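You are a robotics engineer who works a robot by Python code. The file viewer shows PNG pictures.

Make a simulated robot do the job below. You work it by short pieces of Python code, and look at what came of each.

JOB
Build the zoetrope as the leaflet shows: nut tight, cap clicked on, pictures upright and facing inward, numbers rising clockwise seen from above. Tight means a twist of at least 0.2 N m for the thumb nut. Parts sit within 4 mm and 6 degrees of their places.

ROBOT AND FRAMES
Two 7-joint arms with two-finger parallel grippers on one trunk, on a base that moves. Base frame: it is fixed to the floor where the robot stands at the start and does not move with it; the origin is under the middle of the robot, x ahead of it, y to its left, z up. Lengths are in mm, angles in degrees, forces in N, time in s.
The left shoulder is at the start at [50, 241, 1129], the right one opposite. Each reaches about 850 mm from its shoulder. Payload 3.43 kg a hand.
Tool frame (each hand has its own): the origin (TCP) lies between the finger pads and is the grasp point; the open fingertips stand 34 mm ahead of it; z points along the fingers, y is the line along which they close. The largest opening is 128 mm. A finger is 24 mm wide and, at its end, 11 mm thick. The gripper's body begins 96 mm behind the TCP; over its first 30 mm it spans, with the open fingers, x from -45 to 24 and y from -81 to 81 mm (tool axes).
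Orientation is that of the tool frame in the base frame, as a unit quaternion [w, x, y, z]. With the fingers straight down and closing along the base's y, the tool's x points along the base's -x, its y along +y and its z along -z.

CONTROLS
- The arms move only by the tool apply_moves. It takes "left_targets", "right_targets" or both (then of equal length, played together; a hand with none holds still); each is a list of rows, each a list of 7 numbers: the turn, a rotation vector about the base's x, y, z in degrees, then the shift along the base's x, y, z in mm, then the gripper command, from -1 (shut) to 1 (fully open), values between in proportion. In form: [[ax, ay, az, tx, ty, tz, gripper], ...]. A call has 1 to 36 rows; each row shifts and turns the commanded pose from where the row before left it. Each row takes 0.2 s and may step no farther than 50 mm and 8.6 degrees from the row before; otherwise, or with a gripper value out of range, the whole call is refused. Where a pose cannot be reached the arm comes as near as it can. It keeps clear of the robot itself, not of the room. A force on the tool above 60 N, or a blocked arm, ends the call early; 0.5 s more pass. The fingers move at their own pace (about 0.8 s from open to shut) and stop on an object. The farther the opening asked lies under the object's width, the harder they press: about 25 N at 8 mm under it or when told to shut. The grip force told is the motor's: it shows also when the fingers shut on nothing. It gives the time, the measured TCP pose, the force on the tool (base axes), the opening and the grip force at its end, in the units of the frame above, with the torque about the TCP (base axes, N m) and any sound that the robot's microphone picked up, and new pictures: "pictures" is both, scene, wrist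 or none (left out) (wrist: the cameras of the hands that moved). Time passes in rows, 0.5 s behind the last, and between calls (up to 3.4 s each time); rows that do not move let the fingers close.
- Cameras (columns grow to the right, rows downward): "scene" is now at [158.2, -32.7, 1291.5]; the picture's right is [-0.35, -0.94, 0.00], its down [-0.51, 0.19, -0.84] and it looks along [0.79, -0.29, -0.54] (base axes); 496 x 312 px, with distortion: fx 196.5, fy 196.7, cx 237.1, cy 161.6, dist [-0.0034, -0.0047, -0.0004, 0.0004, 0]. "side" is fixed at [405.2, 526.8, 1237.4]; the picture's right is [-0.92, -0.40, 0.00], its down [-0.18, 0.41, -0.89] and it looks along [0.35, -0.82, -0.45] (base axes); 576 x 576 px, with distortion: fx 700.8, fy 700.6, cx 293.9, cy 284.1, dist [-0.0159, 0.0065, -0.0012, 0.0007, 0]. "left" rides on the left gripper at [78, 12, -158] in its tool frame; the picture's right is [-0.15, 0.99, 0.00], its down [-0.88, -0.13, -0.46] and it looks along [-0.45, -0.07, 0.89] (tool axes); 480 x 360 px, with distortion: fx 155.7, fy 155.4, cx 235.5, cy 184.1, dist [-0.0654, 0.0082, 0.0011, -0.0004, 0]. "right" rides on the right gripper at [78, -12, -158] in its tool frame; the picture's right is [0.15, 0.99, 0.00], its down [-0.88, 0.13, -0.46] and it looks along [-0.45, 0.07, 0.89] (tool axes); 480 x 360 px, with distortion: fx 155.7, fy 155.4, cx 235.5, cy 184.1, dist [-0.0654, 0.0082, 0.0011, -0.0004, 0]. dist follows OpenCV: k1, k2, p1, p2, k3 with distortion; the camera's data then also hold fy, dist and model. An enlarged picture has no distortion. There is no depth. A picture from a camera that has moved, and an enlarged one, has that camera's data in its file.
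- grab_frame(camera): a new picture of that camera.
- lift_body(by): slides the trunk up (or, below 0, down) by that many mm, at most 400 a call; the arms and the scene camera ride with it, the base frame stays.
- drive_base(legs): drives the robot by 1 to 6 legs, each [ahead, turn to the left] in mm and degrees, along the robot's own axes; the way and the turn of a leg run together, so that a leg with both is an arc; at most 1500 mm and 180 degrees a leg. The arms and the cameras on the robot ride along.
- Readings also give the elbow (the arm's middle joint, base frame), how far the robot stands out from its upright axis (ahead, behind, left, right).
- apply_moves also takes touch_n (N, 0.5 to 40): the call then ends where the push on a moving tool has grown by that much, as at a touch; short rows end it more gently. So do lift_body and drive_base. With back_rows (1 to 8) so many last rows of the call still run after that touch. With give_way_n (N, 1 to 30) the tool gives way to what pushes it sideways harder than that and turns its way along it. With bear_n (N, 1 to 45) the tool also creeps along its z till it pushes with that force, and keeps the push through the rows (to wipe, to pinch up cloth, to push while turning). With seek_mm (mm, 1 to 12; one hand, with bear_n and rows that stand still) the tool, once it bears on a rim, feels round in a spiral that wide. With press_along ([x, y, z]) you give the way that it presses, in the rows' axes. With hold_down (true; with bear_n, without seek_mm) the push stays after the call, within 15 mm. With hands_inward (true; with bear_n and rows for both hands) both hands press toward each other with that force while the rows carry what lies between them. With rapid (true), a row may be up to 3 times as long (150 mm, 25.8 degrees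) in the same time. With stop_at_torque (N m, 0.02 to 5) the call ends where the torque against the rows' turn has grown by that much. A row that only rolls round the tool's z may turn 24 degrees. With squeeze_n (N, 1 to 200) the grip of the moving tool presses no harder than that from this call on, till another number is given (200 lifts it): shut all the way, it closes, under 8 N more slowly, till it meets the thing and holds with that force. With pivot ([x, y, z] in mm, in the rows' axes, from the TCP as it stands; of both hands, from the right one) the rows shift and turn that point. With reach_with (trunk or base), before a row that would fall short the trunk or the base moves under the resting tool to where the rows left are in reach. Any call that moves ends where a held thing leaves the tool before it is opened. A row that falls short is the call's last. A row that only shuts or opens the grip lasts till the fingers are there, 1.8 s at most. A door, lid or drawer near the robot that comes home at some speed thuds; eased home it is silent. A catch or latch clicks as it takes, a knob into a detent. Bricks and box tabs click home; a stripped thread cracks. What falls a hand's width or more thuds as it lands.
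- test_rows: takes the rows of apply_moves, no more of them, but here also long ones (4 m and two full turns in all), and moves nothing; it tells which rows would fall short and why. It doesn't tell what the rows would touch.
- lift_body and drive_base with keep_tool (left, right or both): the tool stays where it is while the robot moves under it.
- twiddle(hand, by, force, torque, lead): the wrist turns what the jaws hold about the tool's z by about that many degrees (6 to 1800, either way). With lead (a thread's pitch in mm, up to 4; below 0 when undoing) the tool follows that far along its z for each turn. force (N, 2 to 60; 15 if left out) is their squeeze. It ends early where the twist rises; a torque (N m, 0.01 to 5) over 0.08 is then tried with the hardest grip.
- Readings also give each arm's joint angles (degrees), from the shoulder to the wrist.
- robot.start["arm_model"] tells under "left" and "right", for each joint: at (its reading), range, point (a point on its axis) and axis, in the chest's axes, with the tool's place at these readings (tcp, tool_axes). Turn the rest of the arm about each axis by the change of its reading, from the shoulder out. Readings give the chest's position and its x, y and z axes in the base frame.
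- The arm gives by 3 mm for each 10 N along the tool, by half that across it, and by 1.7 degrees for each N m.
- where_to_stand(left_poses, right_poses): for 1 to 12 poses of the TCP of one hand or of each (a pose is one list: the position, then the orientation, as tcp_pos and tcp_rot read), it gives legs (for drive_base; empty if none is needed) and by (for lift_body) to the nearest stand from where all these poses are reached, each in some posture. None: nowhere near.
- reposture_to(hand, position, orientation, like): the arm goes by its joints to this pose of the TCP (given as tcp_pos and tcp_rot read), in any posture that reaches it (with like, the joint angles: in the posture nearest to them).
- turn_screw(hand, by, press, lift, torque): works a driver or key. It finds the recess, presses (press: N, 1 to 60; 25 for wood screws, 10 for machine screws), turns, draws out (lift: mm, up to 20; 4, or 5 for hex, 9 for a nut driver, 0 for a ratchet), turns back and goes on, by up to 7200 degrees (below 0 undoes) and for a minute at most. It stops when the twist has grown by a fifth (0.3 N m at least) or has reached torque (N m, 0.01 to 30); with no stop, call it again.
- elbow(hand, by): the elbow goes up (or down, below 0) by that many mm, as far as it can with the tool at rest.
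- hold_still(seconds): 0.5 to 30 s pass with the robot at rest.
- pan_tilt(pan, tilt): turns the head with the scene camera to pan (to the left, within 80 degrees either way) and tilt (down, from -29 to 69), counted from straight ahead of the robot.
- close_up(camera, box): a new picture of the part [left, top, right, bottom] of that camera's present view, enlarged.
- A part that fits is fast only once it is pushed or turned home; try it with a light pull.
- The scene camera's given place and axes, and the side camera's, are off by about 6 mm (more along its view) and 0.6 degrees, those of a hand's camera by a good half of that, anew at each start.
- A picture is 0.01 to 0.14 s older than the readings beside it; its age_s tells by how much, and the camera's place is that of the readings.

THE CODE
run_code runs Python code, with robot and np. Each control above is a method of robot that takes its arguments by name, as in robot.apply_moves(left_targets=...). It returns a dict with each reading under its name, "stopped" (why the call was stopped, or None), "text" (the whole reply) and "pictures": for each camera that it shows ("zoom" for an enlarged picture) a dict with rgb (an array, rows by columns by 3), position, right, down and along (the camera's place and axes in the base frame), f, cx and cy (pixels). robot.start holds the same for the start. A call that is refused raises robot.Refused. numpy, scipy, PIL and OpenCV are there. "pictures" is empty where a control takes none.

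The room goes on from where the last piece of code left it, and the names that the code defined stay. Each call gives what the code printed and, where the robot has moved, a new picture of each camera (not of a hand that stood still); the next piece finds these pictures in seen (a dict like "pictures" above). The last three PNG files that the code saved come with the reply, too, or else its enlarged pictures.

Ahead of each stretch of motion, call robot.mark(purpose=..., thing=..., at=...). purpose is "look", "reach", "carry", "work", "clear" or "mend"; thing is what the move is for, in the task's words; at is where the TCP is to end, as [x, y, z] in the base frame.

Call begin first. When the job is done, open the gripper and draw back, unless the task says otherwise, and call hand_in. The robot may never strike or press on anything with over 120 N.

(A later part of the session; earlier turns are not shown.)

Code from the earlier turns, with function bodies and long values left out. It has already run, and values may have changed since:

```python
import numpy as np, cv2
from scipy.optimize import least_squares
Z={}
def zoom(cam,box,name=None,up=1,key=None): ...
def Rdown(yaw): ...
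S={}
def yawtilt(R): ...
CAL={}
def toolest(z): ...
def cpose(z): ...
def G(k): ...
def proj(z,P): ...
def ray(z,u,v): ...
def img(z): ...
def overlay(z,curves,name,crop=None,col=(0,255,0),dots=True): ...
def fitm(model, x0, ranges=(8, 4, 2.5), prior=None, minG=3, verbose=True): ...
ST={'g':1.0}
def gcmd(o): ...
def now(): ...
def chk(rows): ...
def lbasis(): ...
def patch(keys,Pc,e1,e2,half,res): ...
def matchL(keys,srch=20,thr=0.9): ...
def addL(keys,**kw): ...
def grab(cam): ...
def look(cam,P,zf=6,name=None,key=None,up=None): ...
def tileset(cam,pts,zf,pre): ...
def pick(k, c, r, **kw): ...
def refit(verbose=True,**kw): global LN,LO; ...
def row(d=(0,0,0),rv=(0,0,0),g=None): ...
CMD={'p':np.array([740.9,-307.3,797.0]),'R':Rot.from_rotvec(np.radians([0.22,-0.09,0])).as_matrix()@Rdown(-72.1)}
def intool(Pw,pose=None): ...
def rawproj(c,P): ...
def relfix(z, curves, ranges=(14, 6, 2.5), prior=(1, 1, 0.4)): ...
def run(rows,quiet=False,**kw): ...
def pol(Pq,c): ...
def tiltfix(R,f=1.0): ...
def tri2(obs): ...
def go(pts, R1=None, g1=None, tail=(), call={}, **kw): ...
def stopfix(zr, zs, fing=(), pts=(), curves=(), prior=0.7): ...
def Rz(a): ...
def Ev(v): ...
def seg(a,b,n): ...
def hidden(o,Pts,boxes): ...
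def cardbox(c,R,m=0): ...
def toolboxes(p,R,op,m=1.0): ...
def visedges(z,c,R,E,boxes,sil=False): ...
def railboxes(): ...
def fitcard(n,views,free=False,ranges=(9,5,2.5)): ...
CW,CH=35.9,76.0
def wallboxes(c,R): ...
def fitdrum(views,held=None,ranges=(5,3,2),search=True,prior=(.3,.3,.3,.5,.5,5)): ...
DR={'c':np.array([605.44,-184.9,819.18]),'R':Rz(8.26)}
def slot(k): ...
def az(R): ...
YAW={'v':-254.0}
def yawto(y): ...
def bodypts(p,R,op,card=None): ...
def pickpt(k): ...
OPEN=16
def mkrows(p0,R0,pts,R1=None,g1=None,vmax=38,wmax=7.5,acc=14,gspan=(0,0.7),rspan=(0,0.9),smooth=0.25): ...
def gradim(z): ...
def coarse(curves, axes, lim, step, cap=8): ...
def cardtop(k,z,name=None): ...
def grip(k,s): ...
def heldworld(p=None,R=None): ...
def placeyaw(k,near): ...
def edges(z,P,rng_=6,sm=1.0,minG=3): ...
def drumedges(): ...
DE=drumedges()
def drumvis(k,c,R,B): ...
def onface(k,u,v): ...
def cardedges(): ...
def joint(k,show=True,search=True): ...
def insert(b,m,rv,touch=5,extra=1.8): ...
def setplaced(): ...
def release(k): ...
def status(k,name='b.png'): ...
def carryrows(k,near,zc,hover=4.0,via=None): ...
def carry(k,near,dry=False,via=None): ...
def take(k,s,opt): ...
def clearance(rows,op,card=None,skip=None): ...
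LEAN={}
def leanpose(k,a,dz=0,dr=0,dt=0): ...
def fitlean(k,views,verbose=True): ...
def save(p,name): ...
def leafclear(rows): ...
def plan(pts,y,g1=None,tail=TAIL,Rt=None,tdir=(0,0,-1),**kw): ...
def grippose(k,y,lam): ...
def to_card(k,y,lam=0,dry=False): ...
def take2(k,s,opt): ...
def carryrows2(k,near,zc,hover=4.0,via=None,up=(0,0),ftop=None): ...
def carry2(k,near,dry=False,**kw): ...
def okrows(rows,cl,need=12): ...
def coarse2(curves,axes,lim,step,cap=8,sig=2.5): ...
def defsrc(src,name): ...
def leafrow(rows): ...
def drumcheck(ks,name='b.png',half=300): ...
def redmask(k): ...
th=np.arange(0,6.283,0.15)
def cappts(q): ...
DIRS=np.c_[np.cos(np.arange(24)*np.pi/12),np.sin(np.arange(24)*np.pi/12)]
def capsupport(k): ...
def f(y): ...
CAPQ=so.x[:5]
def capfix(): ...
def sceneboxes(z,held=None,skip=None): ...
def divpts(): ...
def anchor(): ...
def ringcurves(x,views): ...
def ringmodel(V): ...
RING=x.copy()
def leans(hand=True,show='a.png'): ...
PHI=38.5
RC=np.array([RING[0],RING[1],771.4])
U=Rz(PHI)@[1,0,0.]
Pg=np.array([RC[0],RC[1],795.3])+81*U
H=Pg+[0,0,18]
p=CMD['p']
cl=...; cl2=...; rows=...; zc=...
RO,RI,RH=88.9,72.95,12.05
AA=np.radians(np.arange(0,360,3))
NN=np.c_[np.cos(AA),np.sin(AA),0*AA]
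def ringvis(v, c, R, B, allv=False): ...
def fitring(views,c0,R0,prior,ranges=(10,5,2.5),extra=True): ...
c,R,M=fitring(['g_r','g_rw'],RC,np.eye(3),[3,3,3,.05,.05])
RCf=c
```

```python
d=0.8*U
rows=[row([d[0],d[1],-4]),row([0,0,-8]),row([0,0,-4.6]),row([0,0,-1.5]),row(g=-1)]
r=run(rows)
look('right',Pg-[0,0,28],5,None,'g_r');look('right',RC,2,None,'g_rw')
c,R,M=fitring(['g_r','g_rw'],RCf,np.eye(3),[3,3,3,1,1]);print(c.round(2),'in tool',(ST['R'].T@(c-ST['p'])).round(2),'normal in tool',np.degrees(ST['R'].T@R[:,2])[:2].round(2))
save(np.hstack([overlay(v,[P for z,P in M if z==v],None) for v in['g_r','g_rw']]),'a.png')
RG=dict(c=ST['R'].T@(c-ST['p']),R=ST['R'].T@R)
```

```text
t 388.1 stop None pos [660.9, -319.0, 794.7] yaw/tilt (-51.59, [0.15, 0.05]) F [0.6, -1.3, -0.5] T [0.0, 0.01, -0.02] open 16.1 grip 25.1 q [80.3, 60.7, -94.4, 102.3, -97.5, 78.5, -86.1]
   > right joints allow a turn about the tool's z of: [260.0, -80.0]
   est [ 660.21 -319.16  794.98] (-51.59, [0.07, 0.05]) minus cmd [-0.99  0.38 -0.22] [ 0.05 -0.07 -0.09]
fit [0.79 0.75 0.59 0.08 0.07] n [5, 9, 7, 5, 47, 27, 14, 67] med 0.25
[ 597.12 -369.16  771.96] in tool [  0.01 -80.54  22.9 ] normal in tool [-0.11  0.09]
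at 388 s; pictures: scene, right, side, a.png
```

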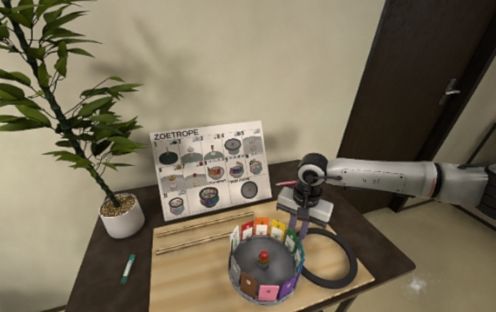

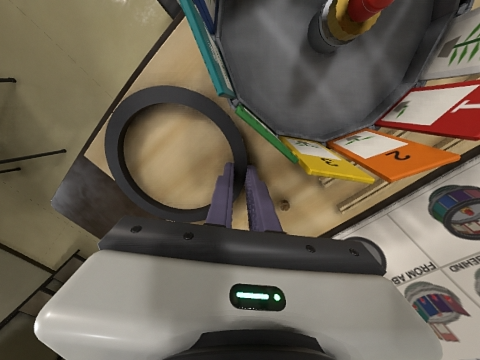

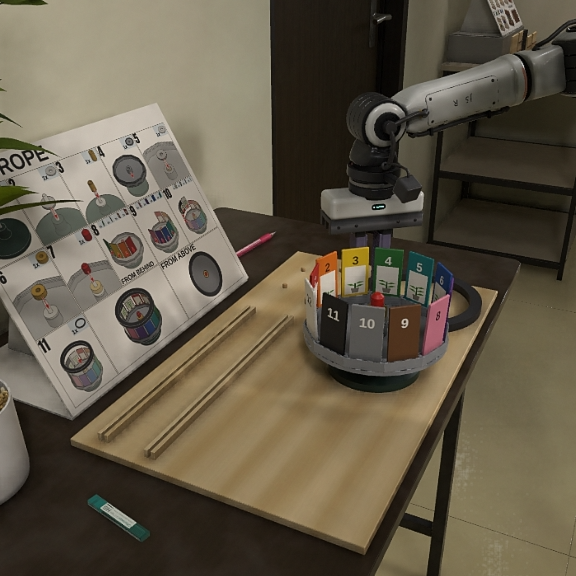

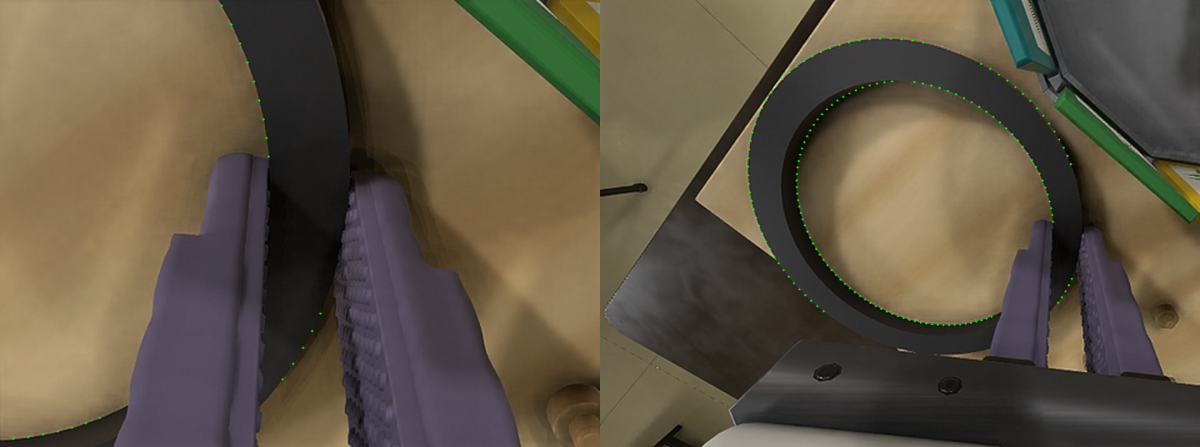

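```python
tgt=DR['c']*[1,1,0]+[0,0,883+RH+5]-Rdown(PHI-90)@RG['c']
robot.mark(purpose='carry',thing='black ring, onto the card tops',at=[float(tgt[0]),float(tgt[1]),float(tgt[2]-12)])
p=CMD['p'];rows=mkrows(p,CMD['R'],[p+[0,0,12],p+[0,-5,60],p+[0,-3,148]],acc=7,vmax=32)
r=run(rows)
def ringnow(show=True,side=True):
    CAL['T'].pop(S['time'],None);c0=ST['p']+ST['R']@RG['c'];R0=ST['R']@RG['R']
    look('right',ST['p']+ST['R']@[0,0,28],5,None,'g_r');look('right',c0,2,None,'g_rw');vs=['g_r','g_rw']
    c,R,M=fitring(vs,c0,R0,[3,3,5,3,3],ranges=(16,9,5,2.5),extra=False)
    RG.update(c=ST['R'].T@(c-ST['p']),R=ST['R'].T@R);print('ring top',c.round(2),'tilt',np.degrees(R[:2,2]).round(2),'in tool',RG['c'].round(2),np.degrees(RG['R'][:2,2]).round(2))
    if show:
        look('side',c,3.2,None,'g_s');Ms=[c+Pl@R.T for v,Pl in ringvis('g_s',c,R,[])]
        save(np.hstack([overlay('g_rw',[P for z,P in M if z=='g_rw'],None),cv2.resize(overlay('g_s',Ms,None),(720,720),interpolation=cv2.INTER_AREA)[:img(G('g_rw')).shape[0]]]),'a.png')
    return c,R
c,R=ringnow()
```

```text
t 390.6 stop None pos [661.0, -321.9, 944.1] yaw/tilt (-51.44, [0.05, 0.1]) F [-0.7, 0.4, -0.6] T [0.03, -0.06, -0.02] open 16.0 grip 24.7 q [94.2, 61.9, -85.4, 103.6, -86.1, 97.5, -86.6]
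   > right joints allow a turn about the tool's z of: [260.0, -80.0]
   est [ 660.95 -322.22  944.25] (-51.52, [0.07, 0.15]) minus cmd [-0.24  0.32  1.05] [ 0.15 -0.07 -0.02]
fit [-0.03  0.01 -0.04  0.02  0.  ] n [5, 9, 7, 5, 47, 27, 15, 65] med 0.25
ring top [ 597.89 -372.25  921.1 ] tilt [ 0.08 -0.2 ] in tool [  0.04 -80.56  22.94] [-0.13  0.09]
at 391 s; pictures: scene, right, side, a.png
```

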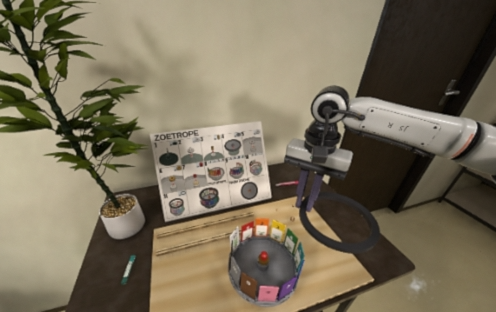

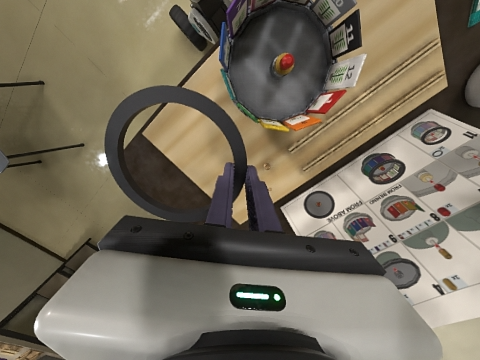

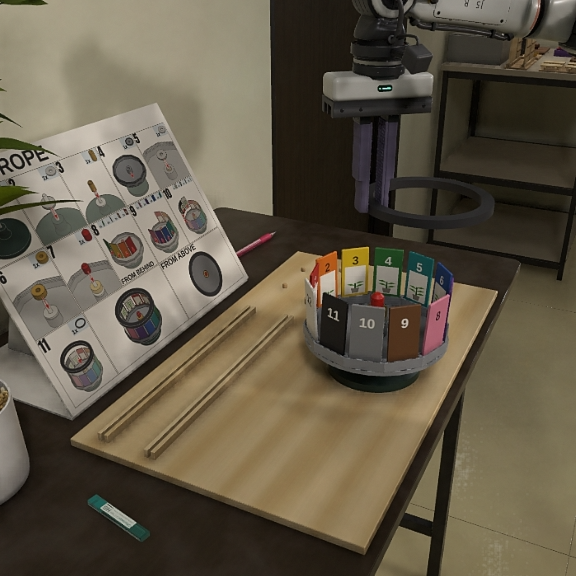

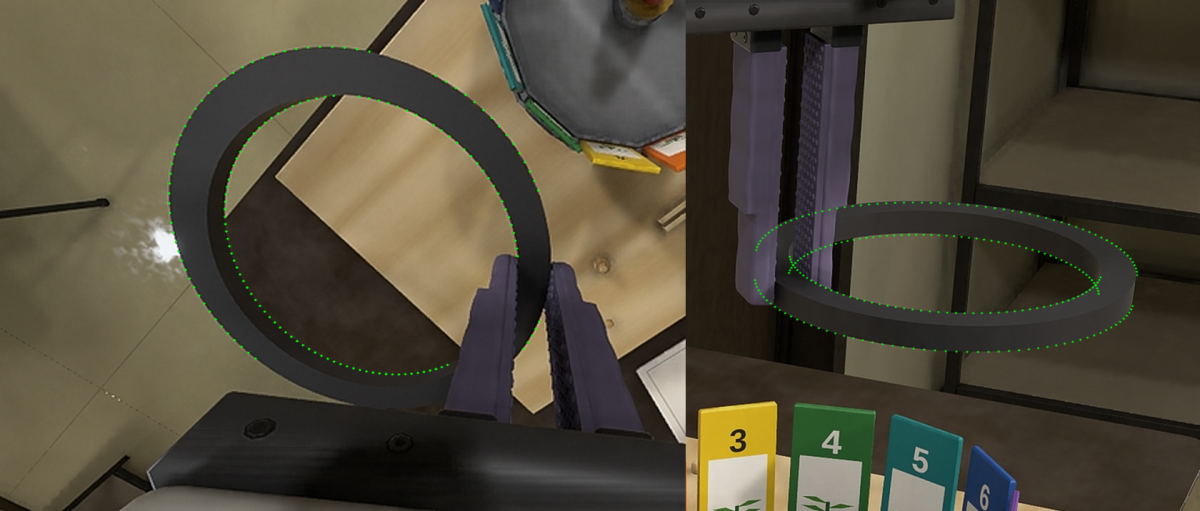

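```python
leans()
def tops():
    out={}
    for k in range(1,13):
        c,R=leanpose(k,*LEAN[k]);t=c+R[:,2]*CH/2
        out[k]=(t-R[:,0]*-1.5,[t-R[:,0]*1.5+sg*R[:,1]*17.9 for sg in(-1,1)])
    return out
for k,(i,o) in tops().items(): print(k,'inner %.1f'%np.hypot(*(i-DR['c'])[:2]),'outer',[round(np.hypot(*(q-DR['c'])[:2]),1) for q in o],'z %.1f'%i[2])
```

```text
drum [ 605.43 -184.6   819.12] az 8.41 tilt [ 0.01 -0.12] n 16
cap [ 0.4 -1.2  0. ] 0.88
card 1 lean in 1.8 dz 0.3 top r 76.7 score 2.78
card 2 lean in -3.2 dz -0.6 top r 83.8 score 2.80
card 3 lean in -3.0 dz 0.8 top r 84.1 score 2.81
card 4 lean in -3.0 dz 0.5 top r 83.5 score 2.76
card 5 lean in -3.1 dz 0.2 top r 83.8 score 2.65
card 6 lean in -3.2 dz 0.4 top r 84.4 score 2.66
card 7 lean in -2.6 dz 0.2 top r 83.4 score 2.50
card 8 lean in -2.9 dz -0.5 top r 83.1 score 2.49
card 9 lean in 3.3 dz -0.9 top r 77.6 score 2.47
card 10 lean in 2.7 dz -0.3 top r 78.8 score 1.77
card 11 lean in 2.9 dz -0.3 top r 75.2 score 2.52
card 12 lean in -2.9 dz -0.7 top r 83.4 score 2.61
1 inner 75.2 outer [np.float64(80.1), np.float64(80.4)] z 883.3
2 inner 82.3 outer [np.float64(87.1), np.float64(87.3)] z 882.5
3 inner 82.6 outer [np.float64(87.3), np.float64(87.5)] z 883.7
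4 inner 82.1 outer [np.float64(86.9), np.float64(86.9)] z 883.5
5 inner 82.3 outer [np.float64(87.2), np.float64(87.1)] z 883.2
6 inner 82.9 outer [np.float64(87.9), np.float64(87.5)] z 883.4
7 inner 81.9 outer [np.float64(87.0), np.float64(86.4)] z 883.3
8 inner 81.6 outer [np.float64(86.8), np.float64(86.1)] z 882.7
9 inner 76.1 outer [np.float64(81.1), np.float64(81.0)] z 882.1
10 inner 77.3 outer [np.float64(82.3), np.float64(82.2)] z 882.8
11 inner 73.7 outer [np.float64(78.7), np.float64(78.8)] z 882.8
12 inner 81.9 outer [np.float64(86.8), np.float64(86.7)] z 882.5
at 391 s; pictures: a.png
```

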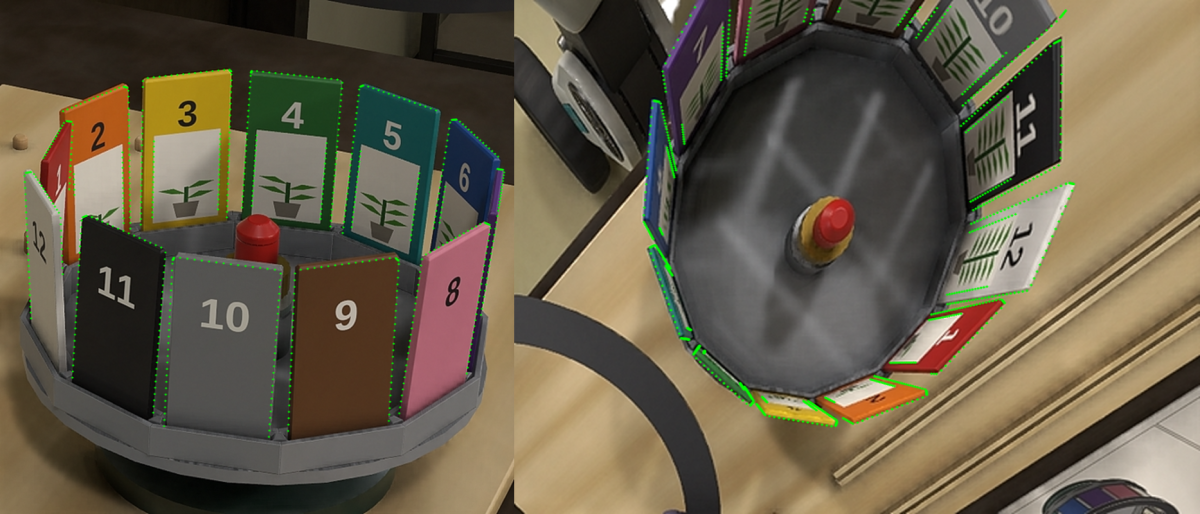

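```python
Rt=RG['R'].T;Rt=Rz(PHI-90-yawtilt(Rt)[0])@Rt   # hand attitude that makes the ring level
print(yawtilt(Rt))
tgt=np.array([605.4,-184.8,883+RH+4.5])-Rt@RG['c']+[0.9,0.5,-0.5];p=CMD['p']
rows=plan([[tgt[0],tgt[1],p[2]-2],tgt],PHI-90,Rt=Rt,tail=(2.0,0.8),acc=8,vmax=34)
r=run(rows)
def ringjoint(show=True):
    t=S['time'];CAL['T'].pop(t,None);look('right',ST['p']+ST['R']@[0,0,28],5,None,'g_r');p,R=toolest(Z['g_r']);ST['p'],ST['R']=p,R
    c,Rr=ringnow(False)
    d0,ax,ce=capfix()
    look('side',DR['c']+[0,0,45],3.6,None,'g_s');look('right',DR['c']+[0,0,45],2.2,None,'g_rd')
    # ring in the side picture against the cap in the hand picture: tool shift and tilt
    h=capsupport('cap_r');CP=cappts(CAPQ);x=np.r_[d0,0,0];z=G('cap_r');o,Rc_=cpose(z)[:2]
    def tw(y,P): return (P-p)@Ev([y[3],y[4],0]).T+p+y[:3]
    def inv(y,P): return (P-p-y[:3])@Ev([y[3],y[4],0])+p
    for rg in(9,5,2.5):
        V=ringvis('g_s',tw(x,c),Rr,toolboxes(p,R,S['right_opening']));C=[c+Pl@Rr.T for v,Pl in V];E=[edges('g_s',tw(x,P),rg,minG=2) for P in C]
        def f(y): return np.concatenate([((proj('g_s',tw(y,P))-e[0])*e[1]).sum(1)[e[2]]*0.5 for P,e in zip(C,E)]+[((proj('cap_r',inv(y,CP))@DIRS.T).max(0)-h)*0.4,y/[1.5,1.5,1.5,.15,.15]])
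        so=least_squares(f,x,loss='soft_l1',f_scale=0.5);x=so.x
    cw=tw(x,c);Rw=Ev([x[3],x[4],0])@Rr
    print('cap',d0.round(2),round(ce,2),'tool d',x.round(2),'med',np.median(np.abs(so.fun)).round(2));print('RING top',cw.round(2),'off',(cw-[605.4,-184.6,883+RH]).round(2),'tilt',np.degrees(Rw[:2,2]).round(2))
    CAL['T'][t]=(p+x[:3],Ev([x[3],x[4],0])@R);ST['p'],ST['R']=CAL['T'][t]
    if show:
        save(overlay('g_s',[tw(x,P) for P in C],None),'a.png');save(overlay('g_rd',[DR['c']+e[0]@DR['R'].T for e in DE[1::6]+DE[2::6]]+[CP[len(th):2*len(th)]],None),'b.png')
    return cw,Rw
cw,Rw=ringjoint()
```

```text
(-51.5, [0.15, -0.05])
t 393.2 stop None pos [668.7, -134.7, 922.4] yaw/tilt (-51.59, [0.15, 0.05]) F [-0.1, 0.5, -0.8] T [0.02, -0.04, 0.0] open 16.0 grip 24.6 q [92.4, 34.3, -86.9, 100.7, -87.2, 93.9, -62.1]
   > right joints allow a turn about the tool's z of: [230.0, -110.0]
   est [ 668.81 -134.47  922.24] (-51.51, [0.11, 0.15]) minus cmd [-0.51 -0.31  0.13] [ 0.2   0.04 -0.  ]
fit [-0.02 -0.03  0.    0.04 -0.04] n [5, 6, 7, 5, 47, 26, 13, 68] med 0.25
ring top [ 605.76 -184.56  899.05] tilt [-0.   -0.24] in tool [  0.03 -80.59  22.93] [-0.13  0.03]
cap [-0.07 -0.25  0.  ] 0.95 tool d [-0.09  0.03 -0.06 -0.2  -0.09] med 0.13
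RING top [ 605.7  -184.61  899.06] off [ 0.3  -0.01  4.01] tilt [-0.09 -0.04]
at 393 s; pictures: scene, right, side, a.png, b.png
```

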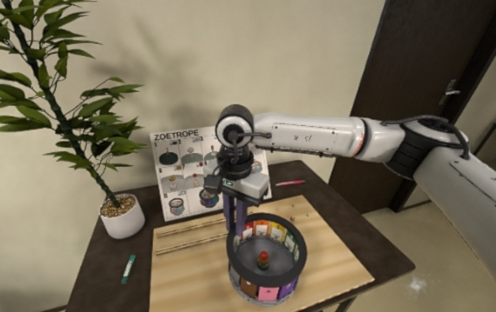

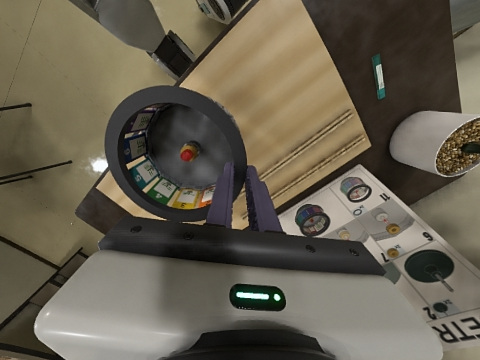

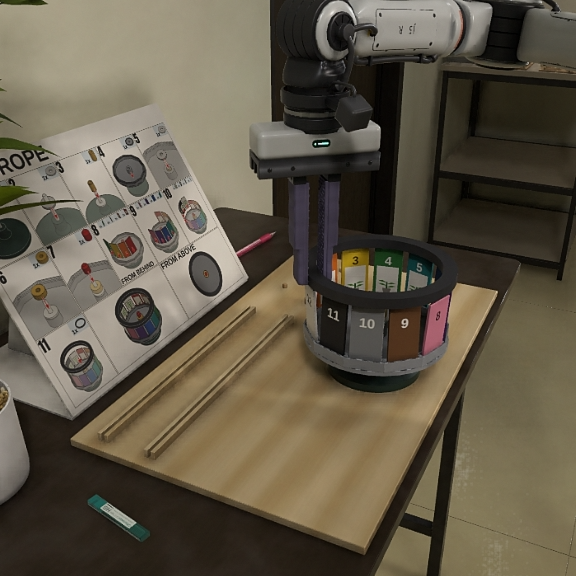

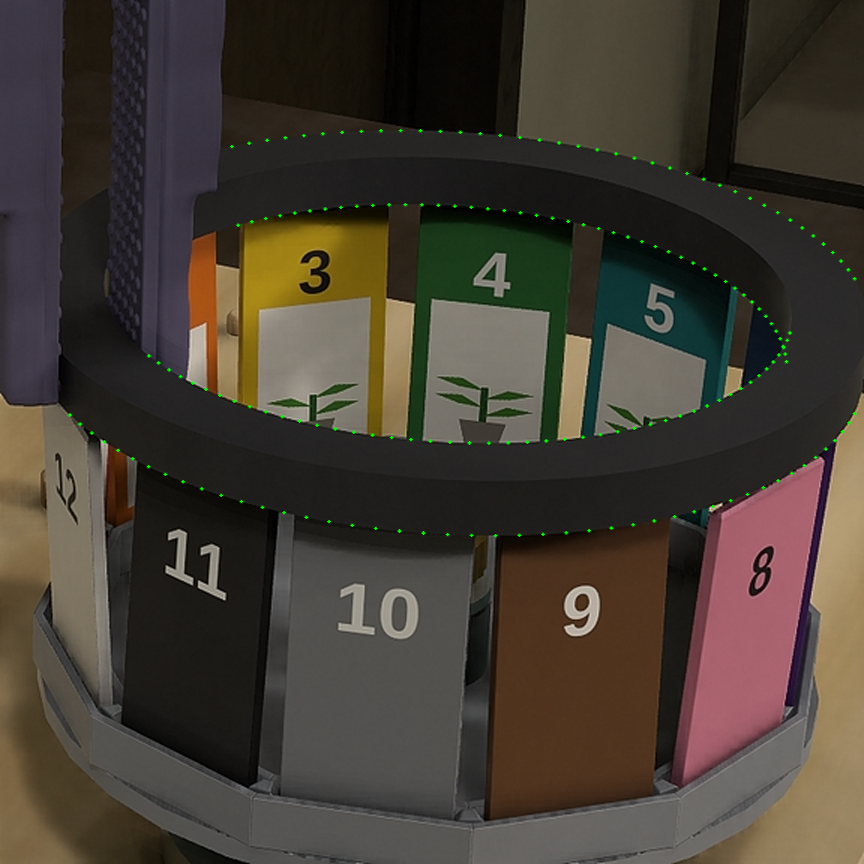

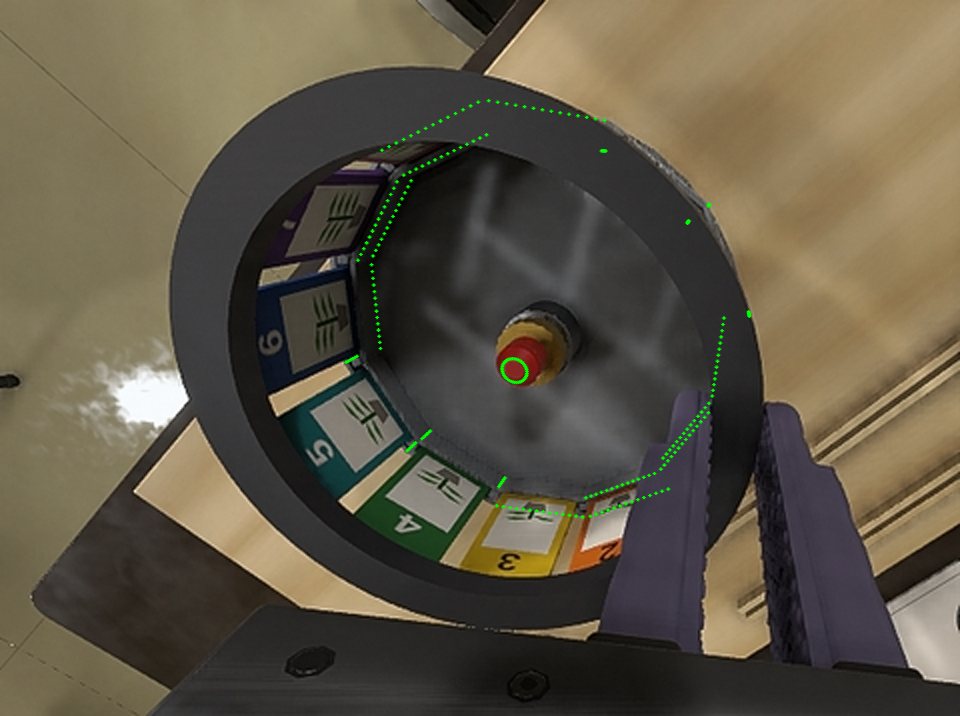

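```python
rows=[row([-0.35,-0.2,-1.5]),row([0,0,-1.8])]+[row([0,0,-1.2]) for i in range(9)]
r=run(rows,touch_n=3)
cw,Rw=ringjoint()
```

```text
t 394.8 stop stopped in row 5 (right hand): the force on the tool changed by as much as was asked; the commanded pose now lies on the row's line, as far along as the tool got pos [669.5, -133.1, 918.7] yaw/tilt (-51.59, [0.0, 0.0]) F [-0.8, -1.0, 1.4] T [0.01, 0.0, 0.0] open 16.0 grip 25.0 q [92.0, 34.4, -87.1, 100.9, -87.6, 93.6, -62.0]
   > right joints allow a turn about the tool's z of: [230.0, -110.0]
   > stopped in row 5 (right hand): the force on the tool changed by as much as was asked; the commanded pose now lies on the row's line, as far along as the tool got
   est [ 668.22 -134.37  918.28] (-51.56, [0.03, 0.05]) minus cmd [-0.75 -0.   -0.  ] [ 0.1   0.12 -0.06]
fit [ 0.02  0.05  0.29 -0.24  0.15] n [5, 6, 7, 5, 47, 23, 15, 67] med 0.25
ring top [ 605.1  -184.38  895.57] tilt [0.23 0.1 ] in tool [  0.06 -80.55  22.64] [-0.04  0.29]
cap [-0.15 -0.21  0.  ] 0.85 tool d [-0.13 -0.25 -0.45 -0.12 -0.11] med 0.14
RING top [ 605.02 -184.68  895.1 ] off [-0.38 -0.08  0.05] tilt [0.12 0.23]
at 395 s; pictures: scene, right, side, a.png, b.png
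```

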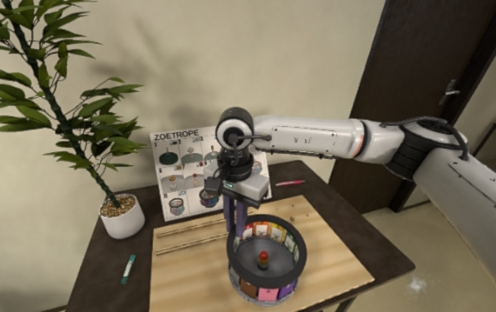

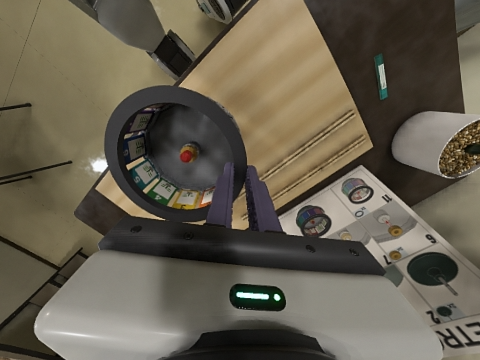

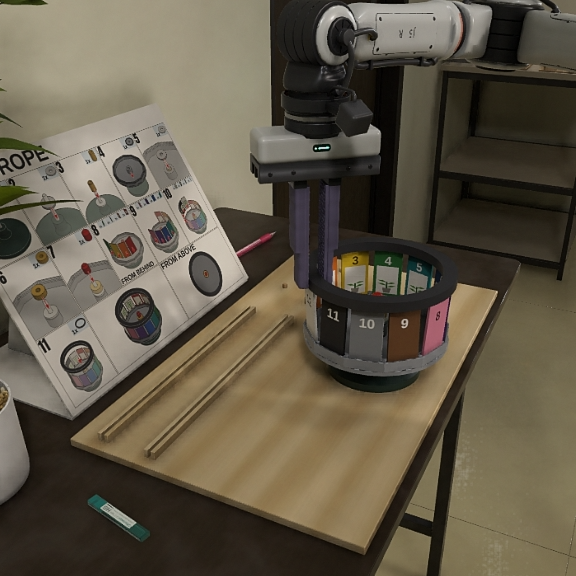

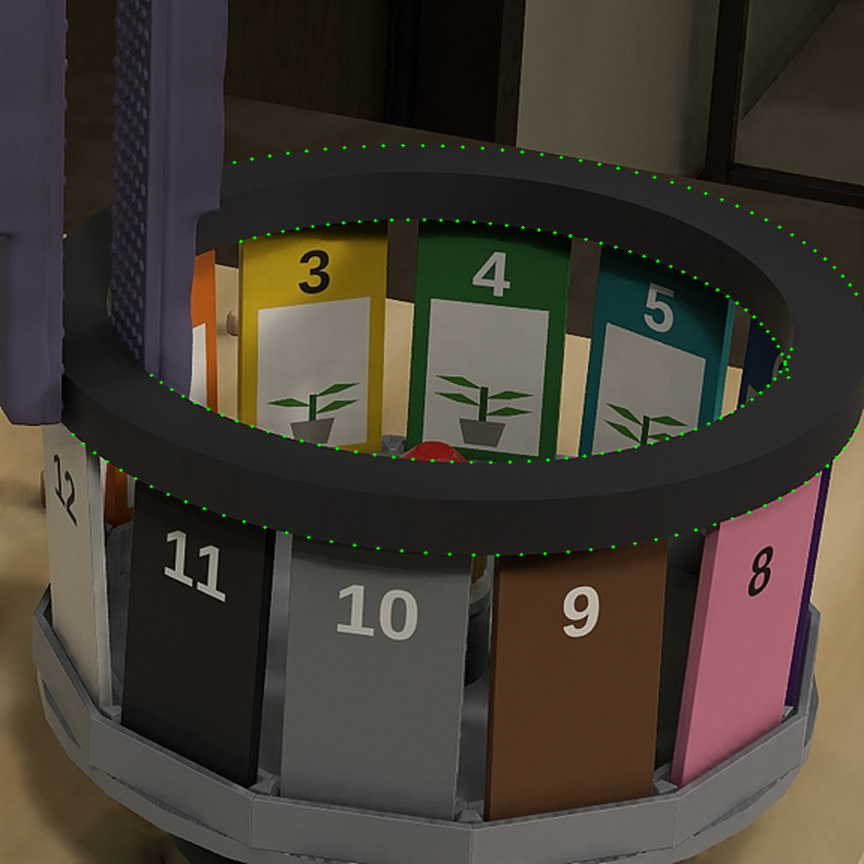

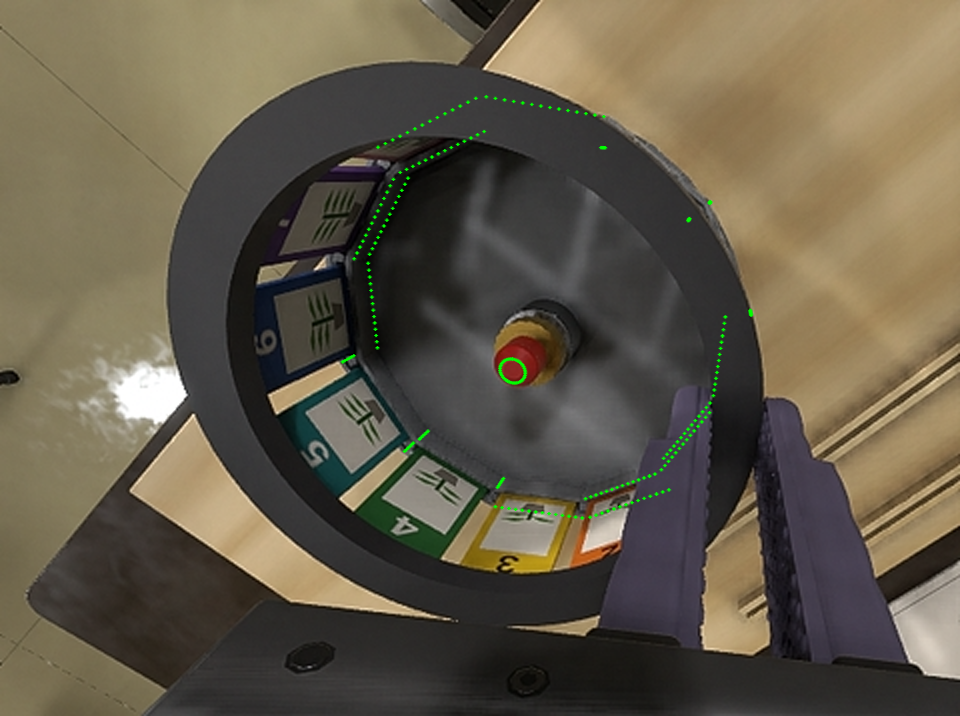

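```python
z=zoom('side',[106,283,170,347],None,2,'lf12');im=img(z)
g=np.clip((im/255.)**0.7*290,0,255).astype(np.uint8);print(g.shape)
for v in range(0,1152,100):
    cv2.line(g,(v,0),(v,12),(255,0,0),1);cv2.line(g,(0,v),(12,v),(255,0,0),1)
save(g,'a.png')
```

```text
(1152, 1152, 3)
at 395 s; pictures: a.png
```

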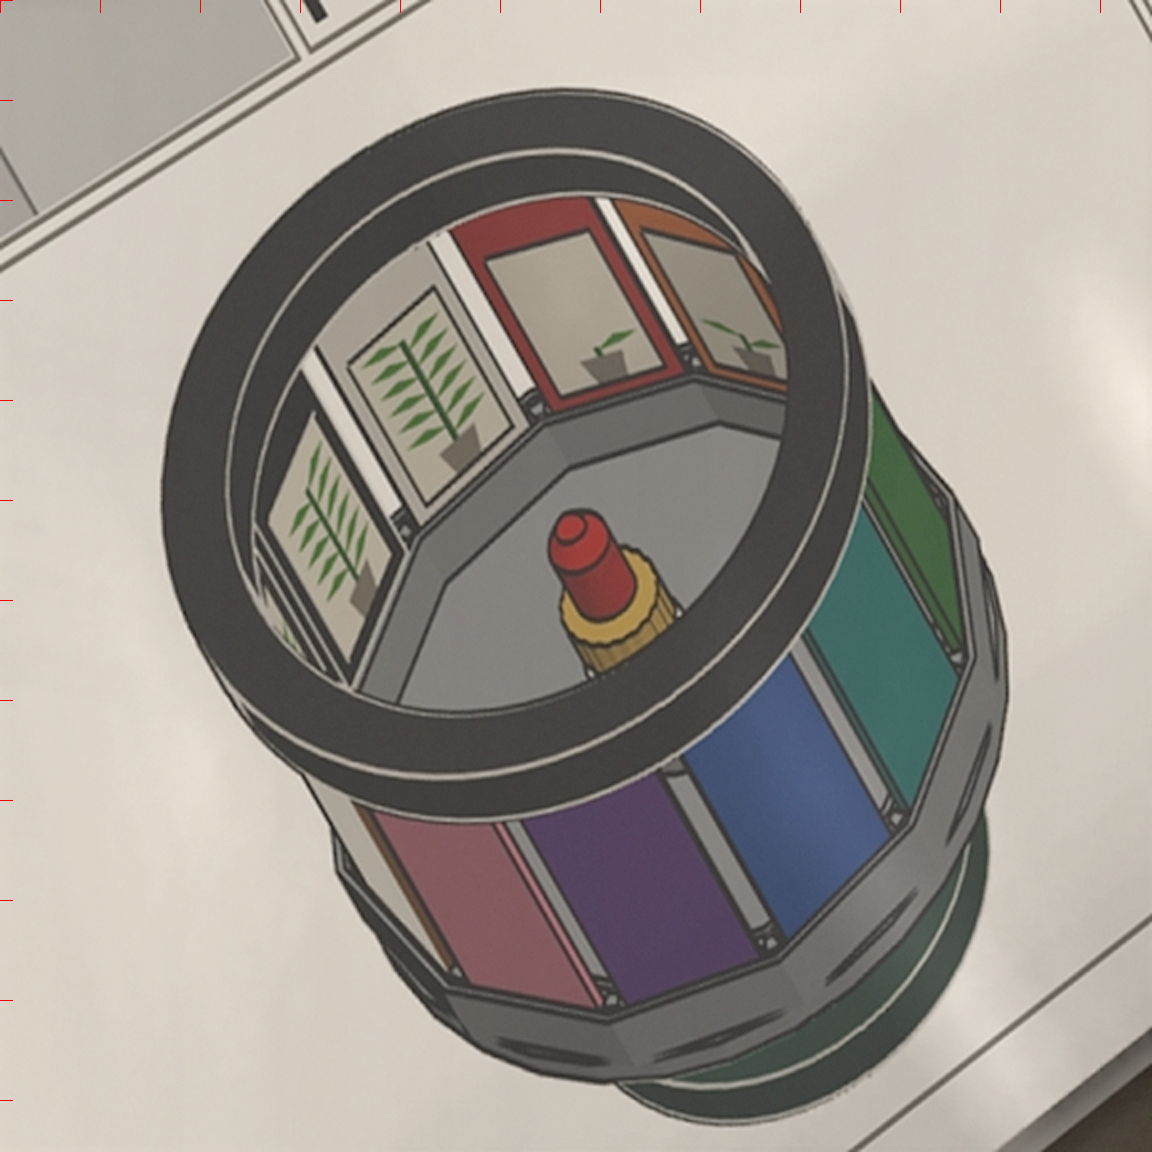

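```python
def pol(r,a,z): return [r*np.cos(np.radians(a)),r*np.sin(np.radians(a)),z]
PTS=[(pol(77.65,15,0),(543,425)),(pol(77.65,-15,0),(693,380)),(pol(77.65,45,0),(420,543)),(pol(77.65,15,-12),(568,468)),(pol(77.65,-15,-12),(718,423)),(pol(77.65,45,-12),(446,583)),
(pol(88,-195,0),(608,1022)),(pol(88,-165,0),(778,960)),(pol(88,-135,0),(910,828)),(pol(88,-105,0),(974,660)),(pol(88,-225,0),(445,988)),(pol(88,-75,0),(950,500)),(pol(88,-255,0),(338,868)),([0,0,41.3],(571,527))]
X=np.array([a for a,b in PTS],float);Uv=np.array([b for a,b in PTS],float)
def pj(P,X): h=np.c_[X,np.ones(len(X))]@P.T;return h[:,:2]/h[:,2:]
A0=np.linalg.lstsq(np.c_[X,np.ones(len(X))],Uv,rcond=None)[0].T
pic={1:[(484,260),(591,230),(664,364),(560,397)],12:[(347,362),(435,286),(514,424),(427,507)]}
rp={('i',0):[(555,150),(228,500),(450,714),(790,360),(330,262),(700,618)],('o',0):[(565,90),(162,500),(450,777),(848,380),(280,235),(745,660)],('i',1):[(585,194),(440,236),(305,360)],('o',1):[(460,822),(802,635),(660,770)]}
aa=np.radians(np.arange(0,360,0.25))
def res(y):
    P=np.vstack([y[:8].reshape(2,4),np.r_[y[8:11]*1e-3,1]]);zt,h,pt,pb=y[11:15];out=[(pj(P,X)-Uv).ravel()]
    for k,uv in pic.items():
        Q=np.array([[78.5,14,pt],[78.5,-14,pt],[78.5,-14,pb],[78.5,14,pb]])@Rz(-30*(k-1)).T;out.append((pj(P,Q)-uv).ravel())
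    for (io,bt),uv in rp.items():
        r_=RI if io=='i' else RO;C=pj(P,np.c_[r_*np.cos(aa),r_*np.sin(aa),0*aa+zt-h*bt]);T=np.gradient(C,axis=0);T/=np.linalg.norm(T,axis=1)[:,None]
        for q in uv:
            i=np.linalg.norm(C-q,axis=1).argmin();d=q-C[i];out.append([d[0]*T[i,1]-d[1]*T[i,0]])
    return np.concatenate(out)
so=least_squares(res,np.r_[A0.ravel(),0,0,0,72,12,37,2],loss='soft_l1',f_scale=2,x_scale='jac')
print('ring top above rim %.1f, height %.1f, picture top %.1f bottom %.1f'%tuple(so.x[11:15]),'rms',np.sqrt(np.mean(so.fun**2)).round(2));print(so.fun.round(0))
# the real cards' picture, for scale
c4,R4=leanpose(4,*LEAN[4]);v='g_s'
for nm,z0 in(('top',11),('bottom',-23.5)):
    y=fitm(lambda y:[('c_sw',c4+seg([1.5,-11,z0+y[0]],[1.5,11,z0+y[0]],12)@R4.T)],[0.],ranges=(12,5),verbose=False);print(nm,'above rim %.1f'%(z0+y[0]+26+LEAN[4][1]))
```

```text
ring top above rim 67.6, height 11.7, picture top 40.0 bottom 2.3 rms 2.88
[  1.   0.   1.   1.  -0.  -4.   0.   1.  -1.   1.  -1.   0.  -0.  -1.   0.   1.   0.   0.  -1.  -1.   1.  -0.   1.  -3.  -0.   0.   0.   0.   0.  -1.  -1.
  -1.   1.   2.   1.   0.   1.   2.   1.  -0.  -1.   1.  -1.  -3.  -2.  -2.   2.   0.   6.  -8.  -2.  -3.   3.   2.   9. -15.  -1.   3.  -0.   1.   1.  -1.]
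top above rim 40.0
bottom above rim 3.3
at 395 s; pictures: none, as the robot has not moved
```

```python
robot.mark(purpose='work',thing='black ring, eased down over the card tops',at=[668.5,-134.4,910.0])
def wig(r_,a0,turns=1.1,sg=1,n=10):
    Q=[[0,0],[0.5*r_,a0]]+[[r_,a0+sg*(15+360/n*i)] for i in range(int(round(n*turns))+1)];Q+=[[0.55*r_,Q[-1][1]+sg*45],[0,0]]
    P=np.array([pol(a,b,0) for a,b in Q]);return [row(d) for d in np.diff(P,axis=0)]
r=run(wig(3.4,-125)+[row(),row()],bear_n=3)
print(r['text'][-700:])
cw,Rw=ringjoint()
```

```text
t 398.5 stop None pos [667.5, -133.0, 915.6] yaw/tilt (-51.59, [0.1, 0.21]) F [-0.6, 0.8, 2.8] T [0.1, -0.01, 0.0] open 16.0 grip 24.4 q [91.5, 34.5, -87.1, 101.0, -88.0, 93.3, -62.0]
   > right joints allow a turn about the tool's z of: [230.0, -110.0]
   est [ 667.92 -133.82  915.11] (-51.54, [0.11, 0.25]) minus cmd [-1.04  0.55 -3.17] [ 0.3   0.04 -0.04]
lbow: [116.3, 432.9, 929.7]
right_tcp_pos: [667.5, -133.0, 915.6]
right_tcp_rot: [0.0, 0.435, 0.9, 0.002]
right_wrist_force: [-0.6, 0.8, 2.8]
right_mean force: [0.43, 0.19, 1.78]
right_wrist_torque: [0.1, -0.01, 0.0]
right_opening: 16.0
right_grip_force: 24.4
right_joint angles: [91.5, 34.5, -87.1, 101.0, -88.0, 93.3, -62.0]
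right_elbow: [531.7, -401.5, 1132.2]
right joints allow a turn about the tool's z of: [230.0, -110.0]
trunk travel left (down, up): [-296.0, 105.0]
robot x, y, heading: [215.5, 0.2, -0.1]
stands out: [520.0, 280.0, 502.0, 460.0]
chest position: [214.7, 0.6, 1124.1]
chest axes: [[1.0, -0.0031, 0.0002], [0.0031, 1.0, 0.0], [-0.0002, 0.0, 1.0]]
head pan, tilt: [-20.4, 32.8]
fit [-0.1   0.01 -0.04  0.01 -0.09] n [5, 4, 7, 5, 46, 22, 13, 65] med 0.26
ring top [ 604.76 -183.76  892.09] tilt [ 0.05 -0.1 ] in tool [  0.13 -80.62  22.68] [0.01 0.22]
cap [ 0.21 -1.04  0.  ] 0.9 tool d [ 0.28 -0.79 -0.18 -0.21 -0.05] med 0.13
RING top [ 605.05 -184.63  892.04] off [-0.35 -0.03 -3.01] tilt [0.01 0.11]
at 399 s; pictures: scene, side, a.png, b.png
```

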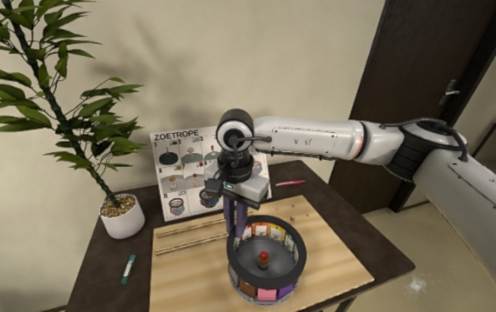

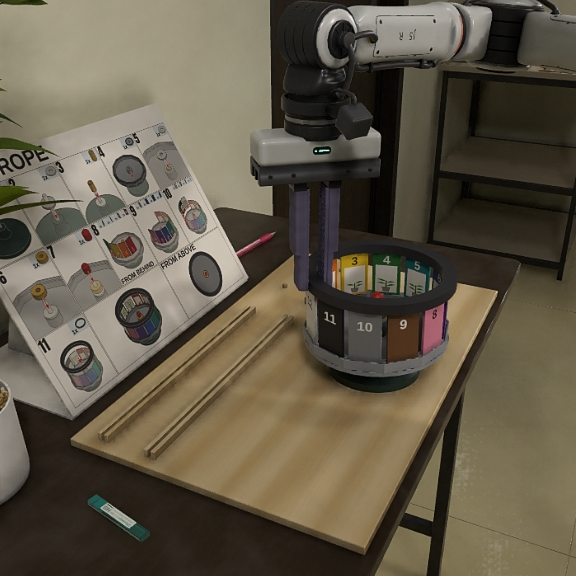

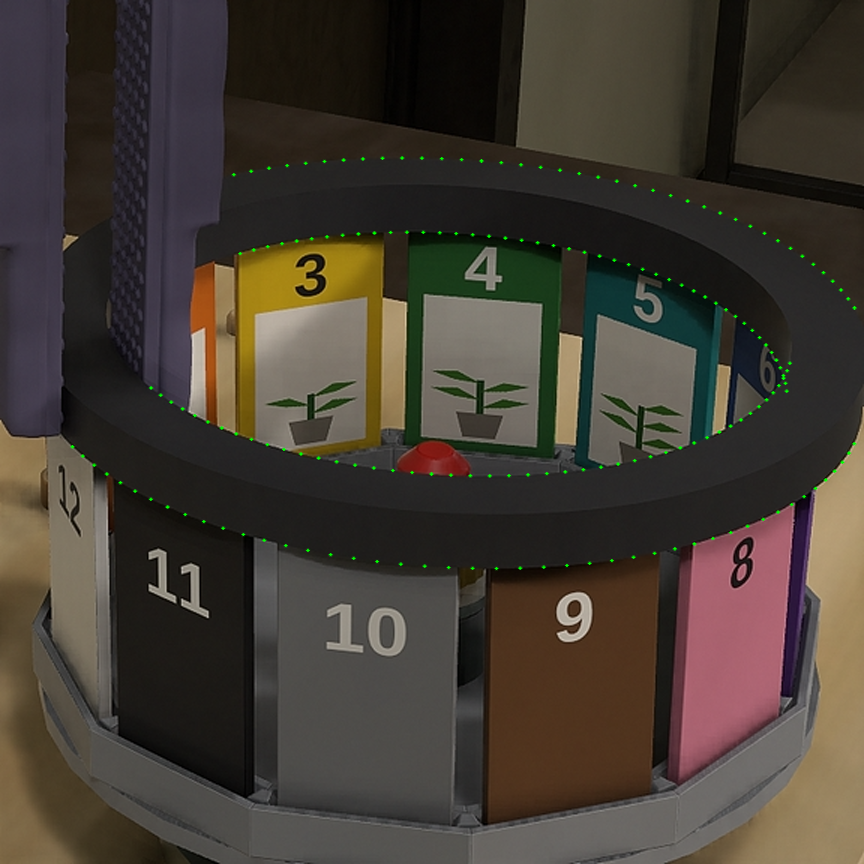

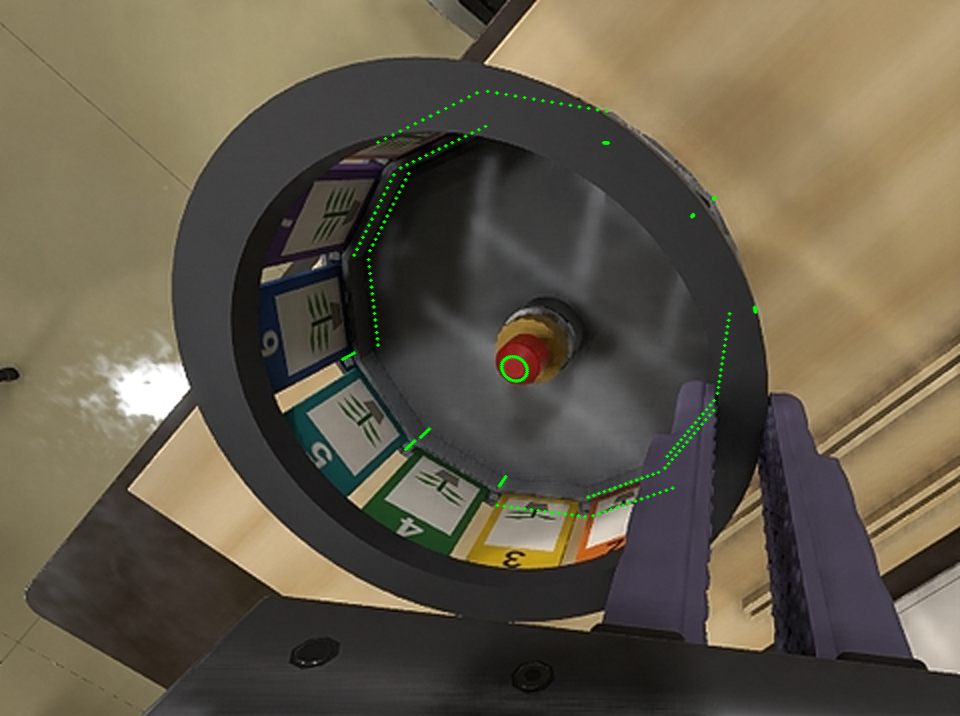

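```python
def ringboxes(c,R): return [(c+R@Rz(a)@[81,0,-RH/2],R@Rz(a),np.array([8.8,8.5,RH/2+0.6])) for a in range(0,360,10)]
_sb=sceneboxes
RB=[]
def sceneboxes(z,held=None,skip=None): return _sb(z,held,skip)+RB
def leans2(cw,Rw,show='a.png',ks=range(1,13)):
    RB[:]=ringboxes(cw,Rw);anchor()
    look('side',DR['c']+[0,0,25],3.6,None,'c_sw');look('right',DR['c']+[0,0,45],2.2,None,'c_rw');vs=['c_sw','c_rw']
    fitdrum(vs,ranges=(10,6,3,2),search=False,prior=(.05,.05,.1,1,1,5));setplaced();M=[]
    for k in ks:
        try: M+=fitlean(k,vs)
        except Exception as e: print(k,'no fit')
    M+=fitdrum(vs,ranges=(2,),search=False,prior=(.05,.05,.1,1,1,5))
    save(overlay('c_sw',[P for z,P in M if z=='c_sw'],None),show);save(overlay('c_rw',[P for z,P in M if z=='c_rw'],None),'b.png')
    for k in ks:
        c,R=leanpose(k,*LEAN[k]);t=c+R[:,2]*CH/2;q=lambda P:Rw.T@(P-cw)
        print(k,'in ring: inner %.1f'%np.hypot(*q(t+R[:,0]*1.5)[:2]),'outer',[round(float(np.hypot(*q(t-R[:,0]*1.5+sg*R[:,1]*17.9)[:2])),1) for sg in(-1,1)],'depth %.1f'%(q(t)[2]+RH))
leans2(cw,Rw)
```

```text
drum [ 605.24 -184.63  820.08] az 8.53 tilt [1.32 1.2 ] n 29
card 1 lean in 7.0 dz 0.0 top r 73.1 score 0.00
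card 2 lean in -1.8 dz -0.0 top r 83.2 score 2.83
card 3 lean in -1.0 dz 0.0 top r 81.1 score 2.83
card 4 lean in 0.4 dz -0.0 top r 76.9 score 2.77
card 5 lean in -1.3 dz 0.0 top r 78.4 score 2.78
card 6 lean in -2.0 dz 0.0 top r 79.3 score 2.80
card 7 lean in -1.9 dz 0.0 top r 80.2 score 2.81
card 8 lean in 0.1 dz -0.0 top r 78.7 score 2.77
card 9 lean in 2.5 dz 0.0 top r 77.1 score 2.68
card 10 lean in -3.0 dz 0.0 top r 84.7 score 2.67
card 11 lean in -0.3 dz -0.0 top r 82.1 score 2.70
card 12 lean in -0.1 dz -0.0 top r 82.7 score 2.65
drum [ 605.23 -184.64  820.03] az 8.52 tilt [1.38 1.15] n 32
1 in ring: inner 71.8 outer [77.1, 76.7] depth 1.6
2 in ring: inner 81.9 outer [87.1, 86.5] depth 2.7
3 in ring: inner 79.8 outer [85.1, 84.2] depth 4.0
4 in ring: inner 75.5 outer [81.0, 80.1] depth 5.1
5 in ring: inner 76.9 outer [82.1, 81.6] depth 6.1
6 in ring: inner 77.6 outer [82.5, 82.7] depth 6.4
7 in ring: inner 78.4 outer [83.1, 83.6] depth 6.1
8 in ring: inner 77.0 outer [81.5, 82.4] depth 5.2
9 in ring: inner 75.4 outer [79.9, 80.9] depth 4.0
10 in ring: inner 83.2 outer [87.6, 88.4] depth 2.7
11 in ring: inner 80.7 outer [85.3, 85.8] depth 1.9
12 in ring: inner 81.4 outer [86.2, 86.3] depth 1.6
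at 399 s; pictures: a.png, b.png
```

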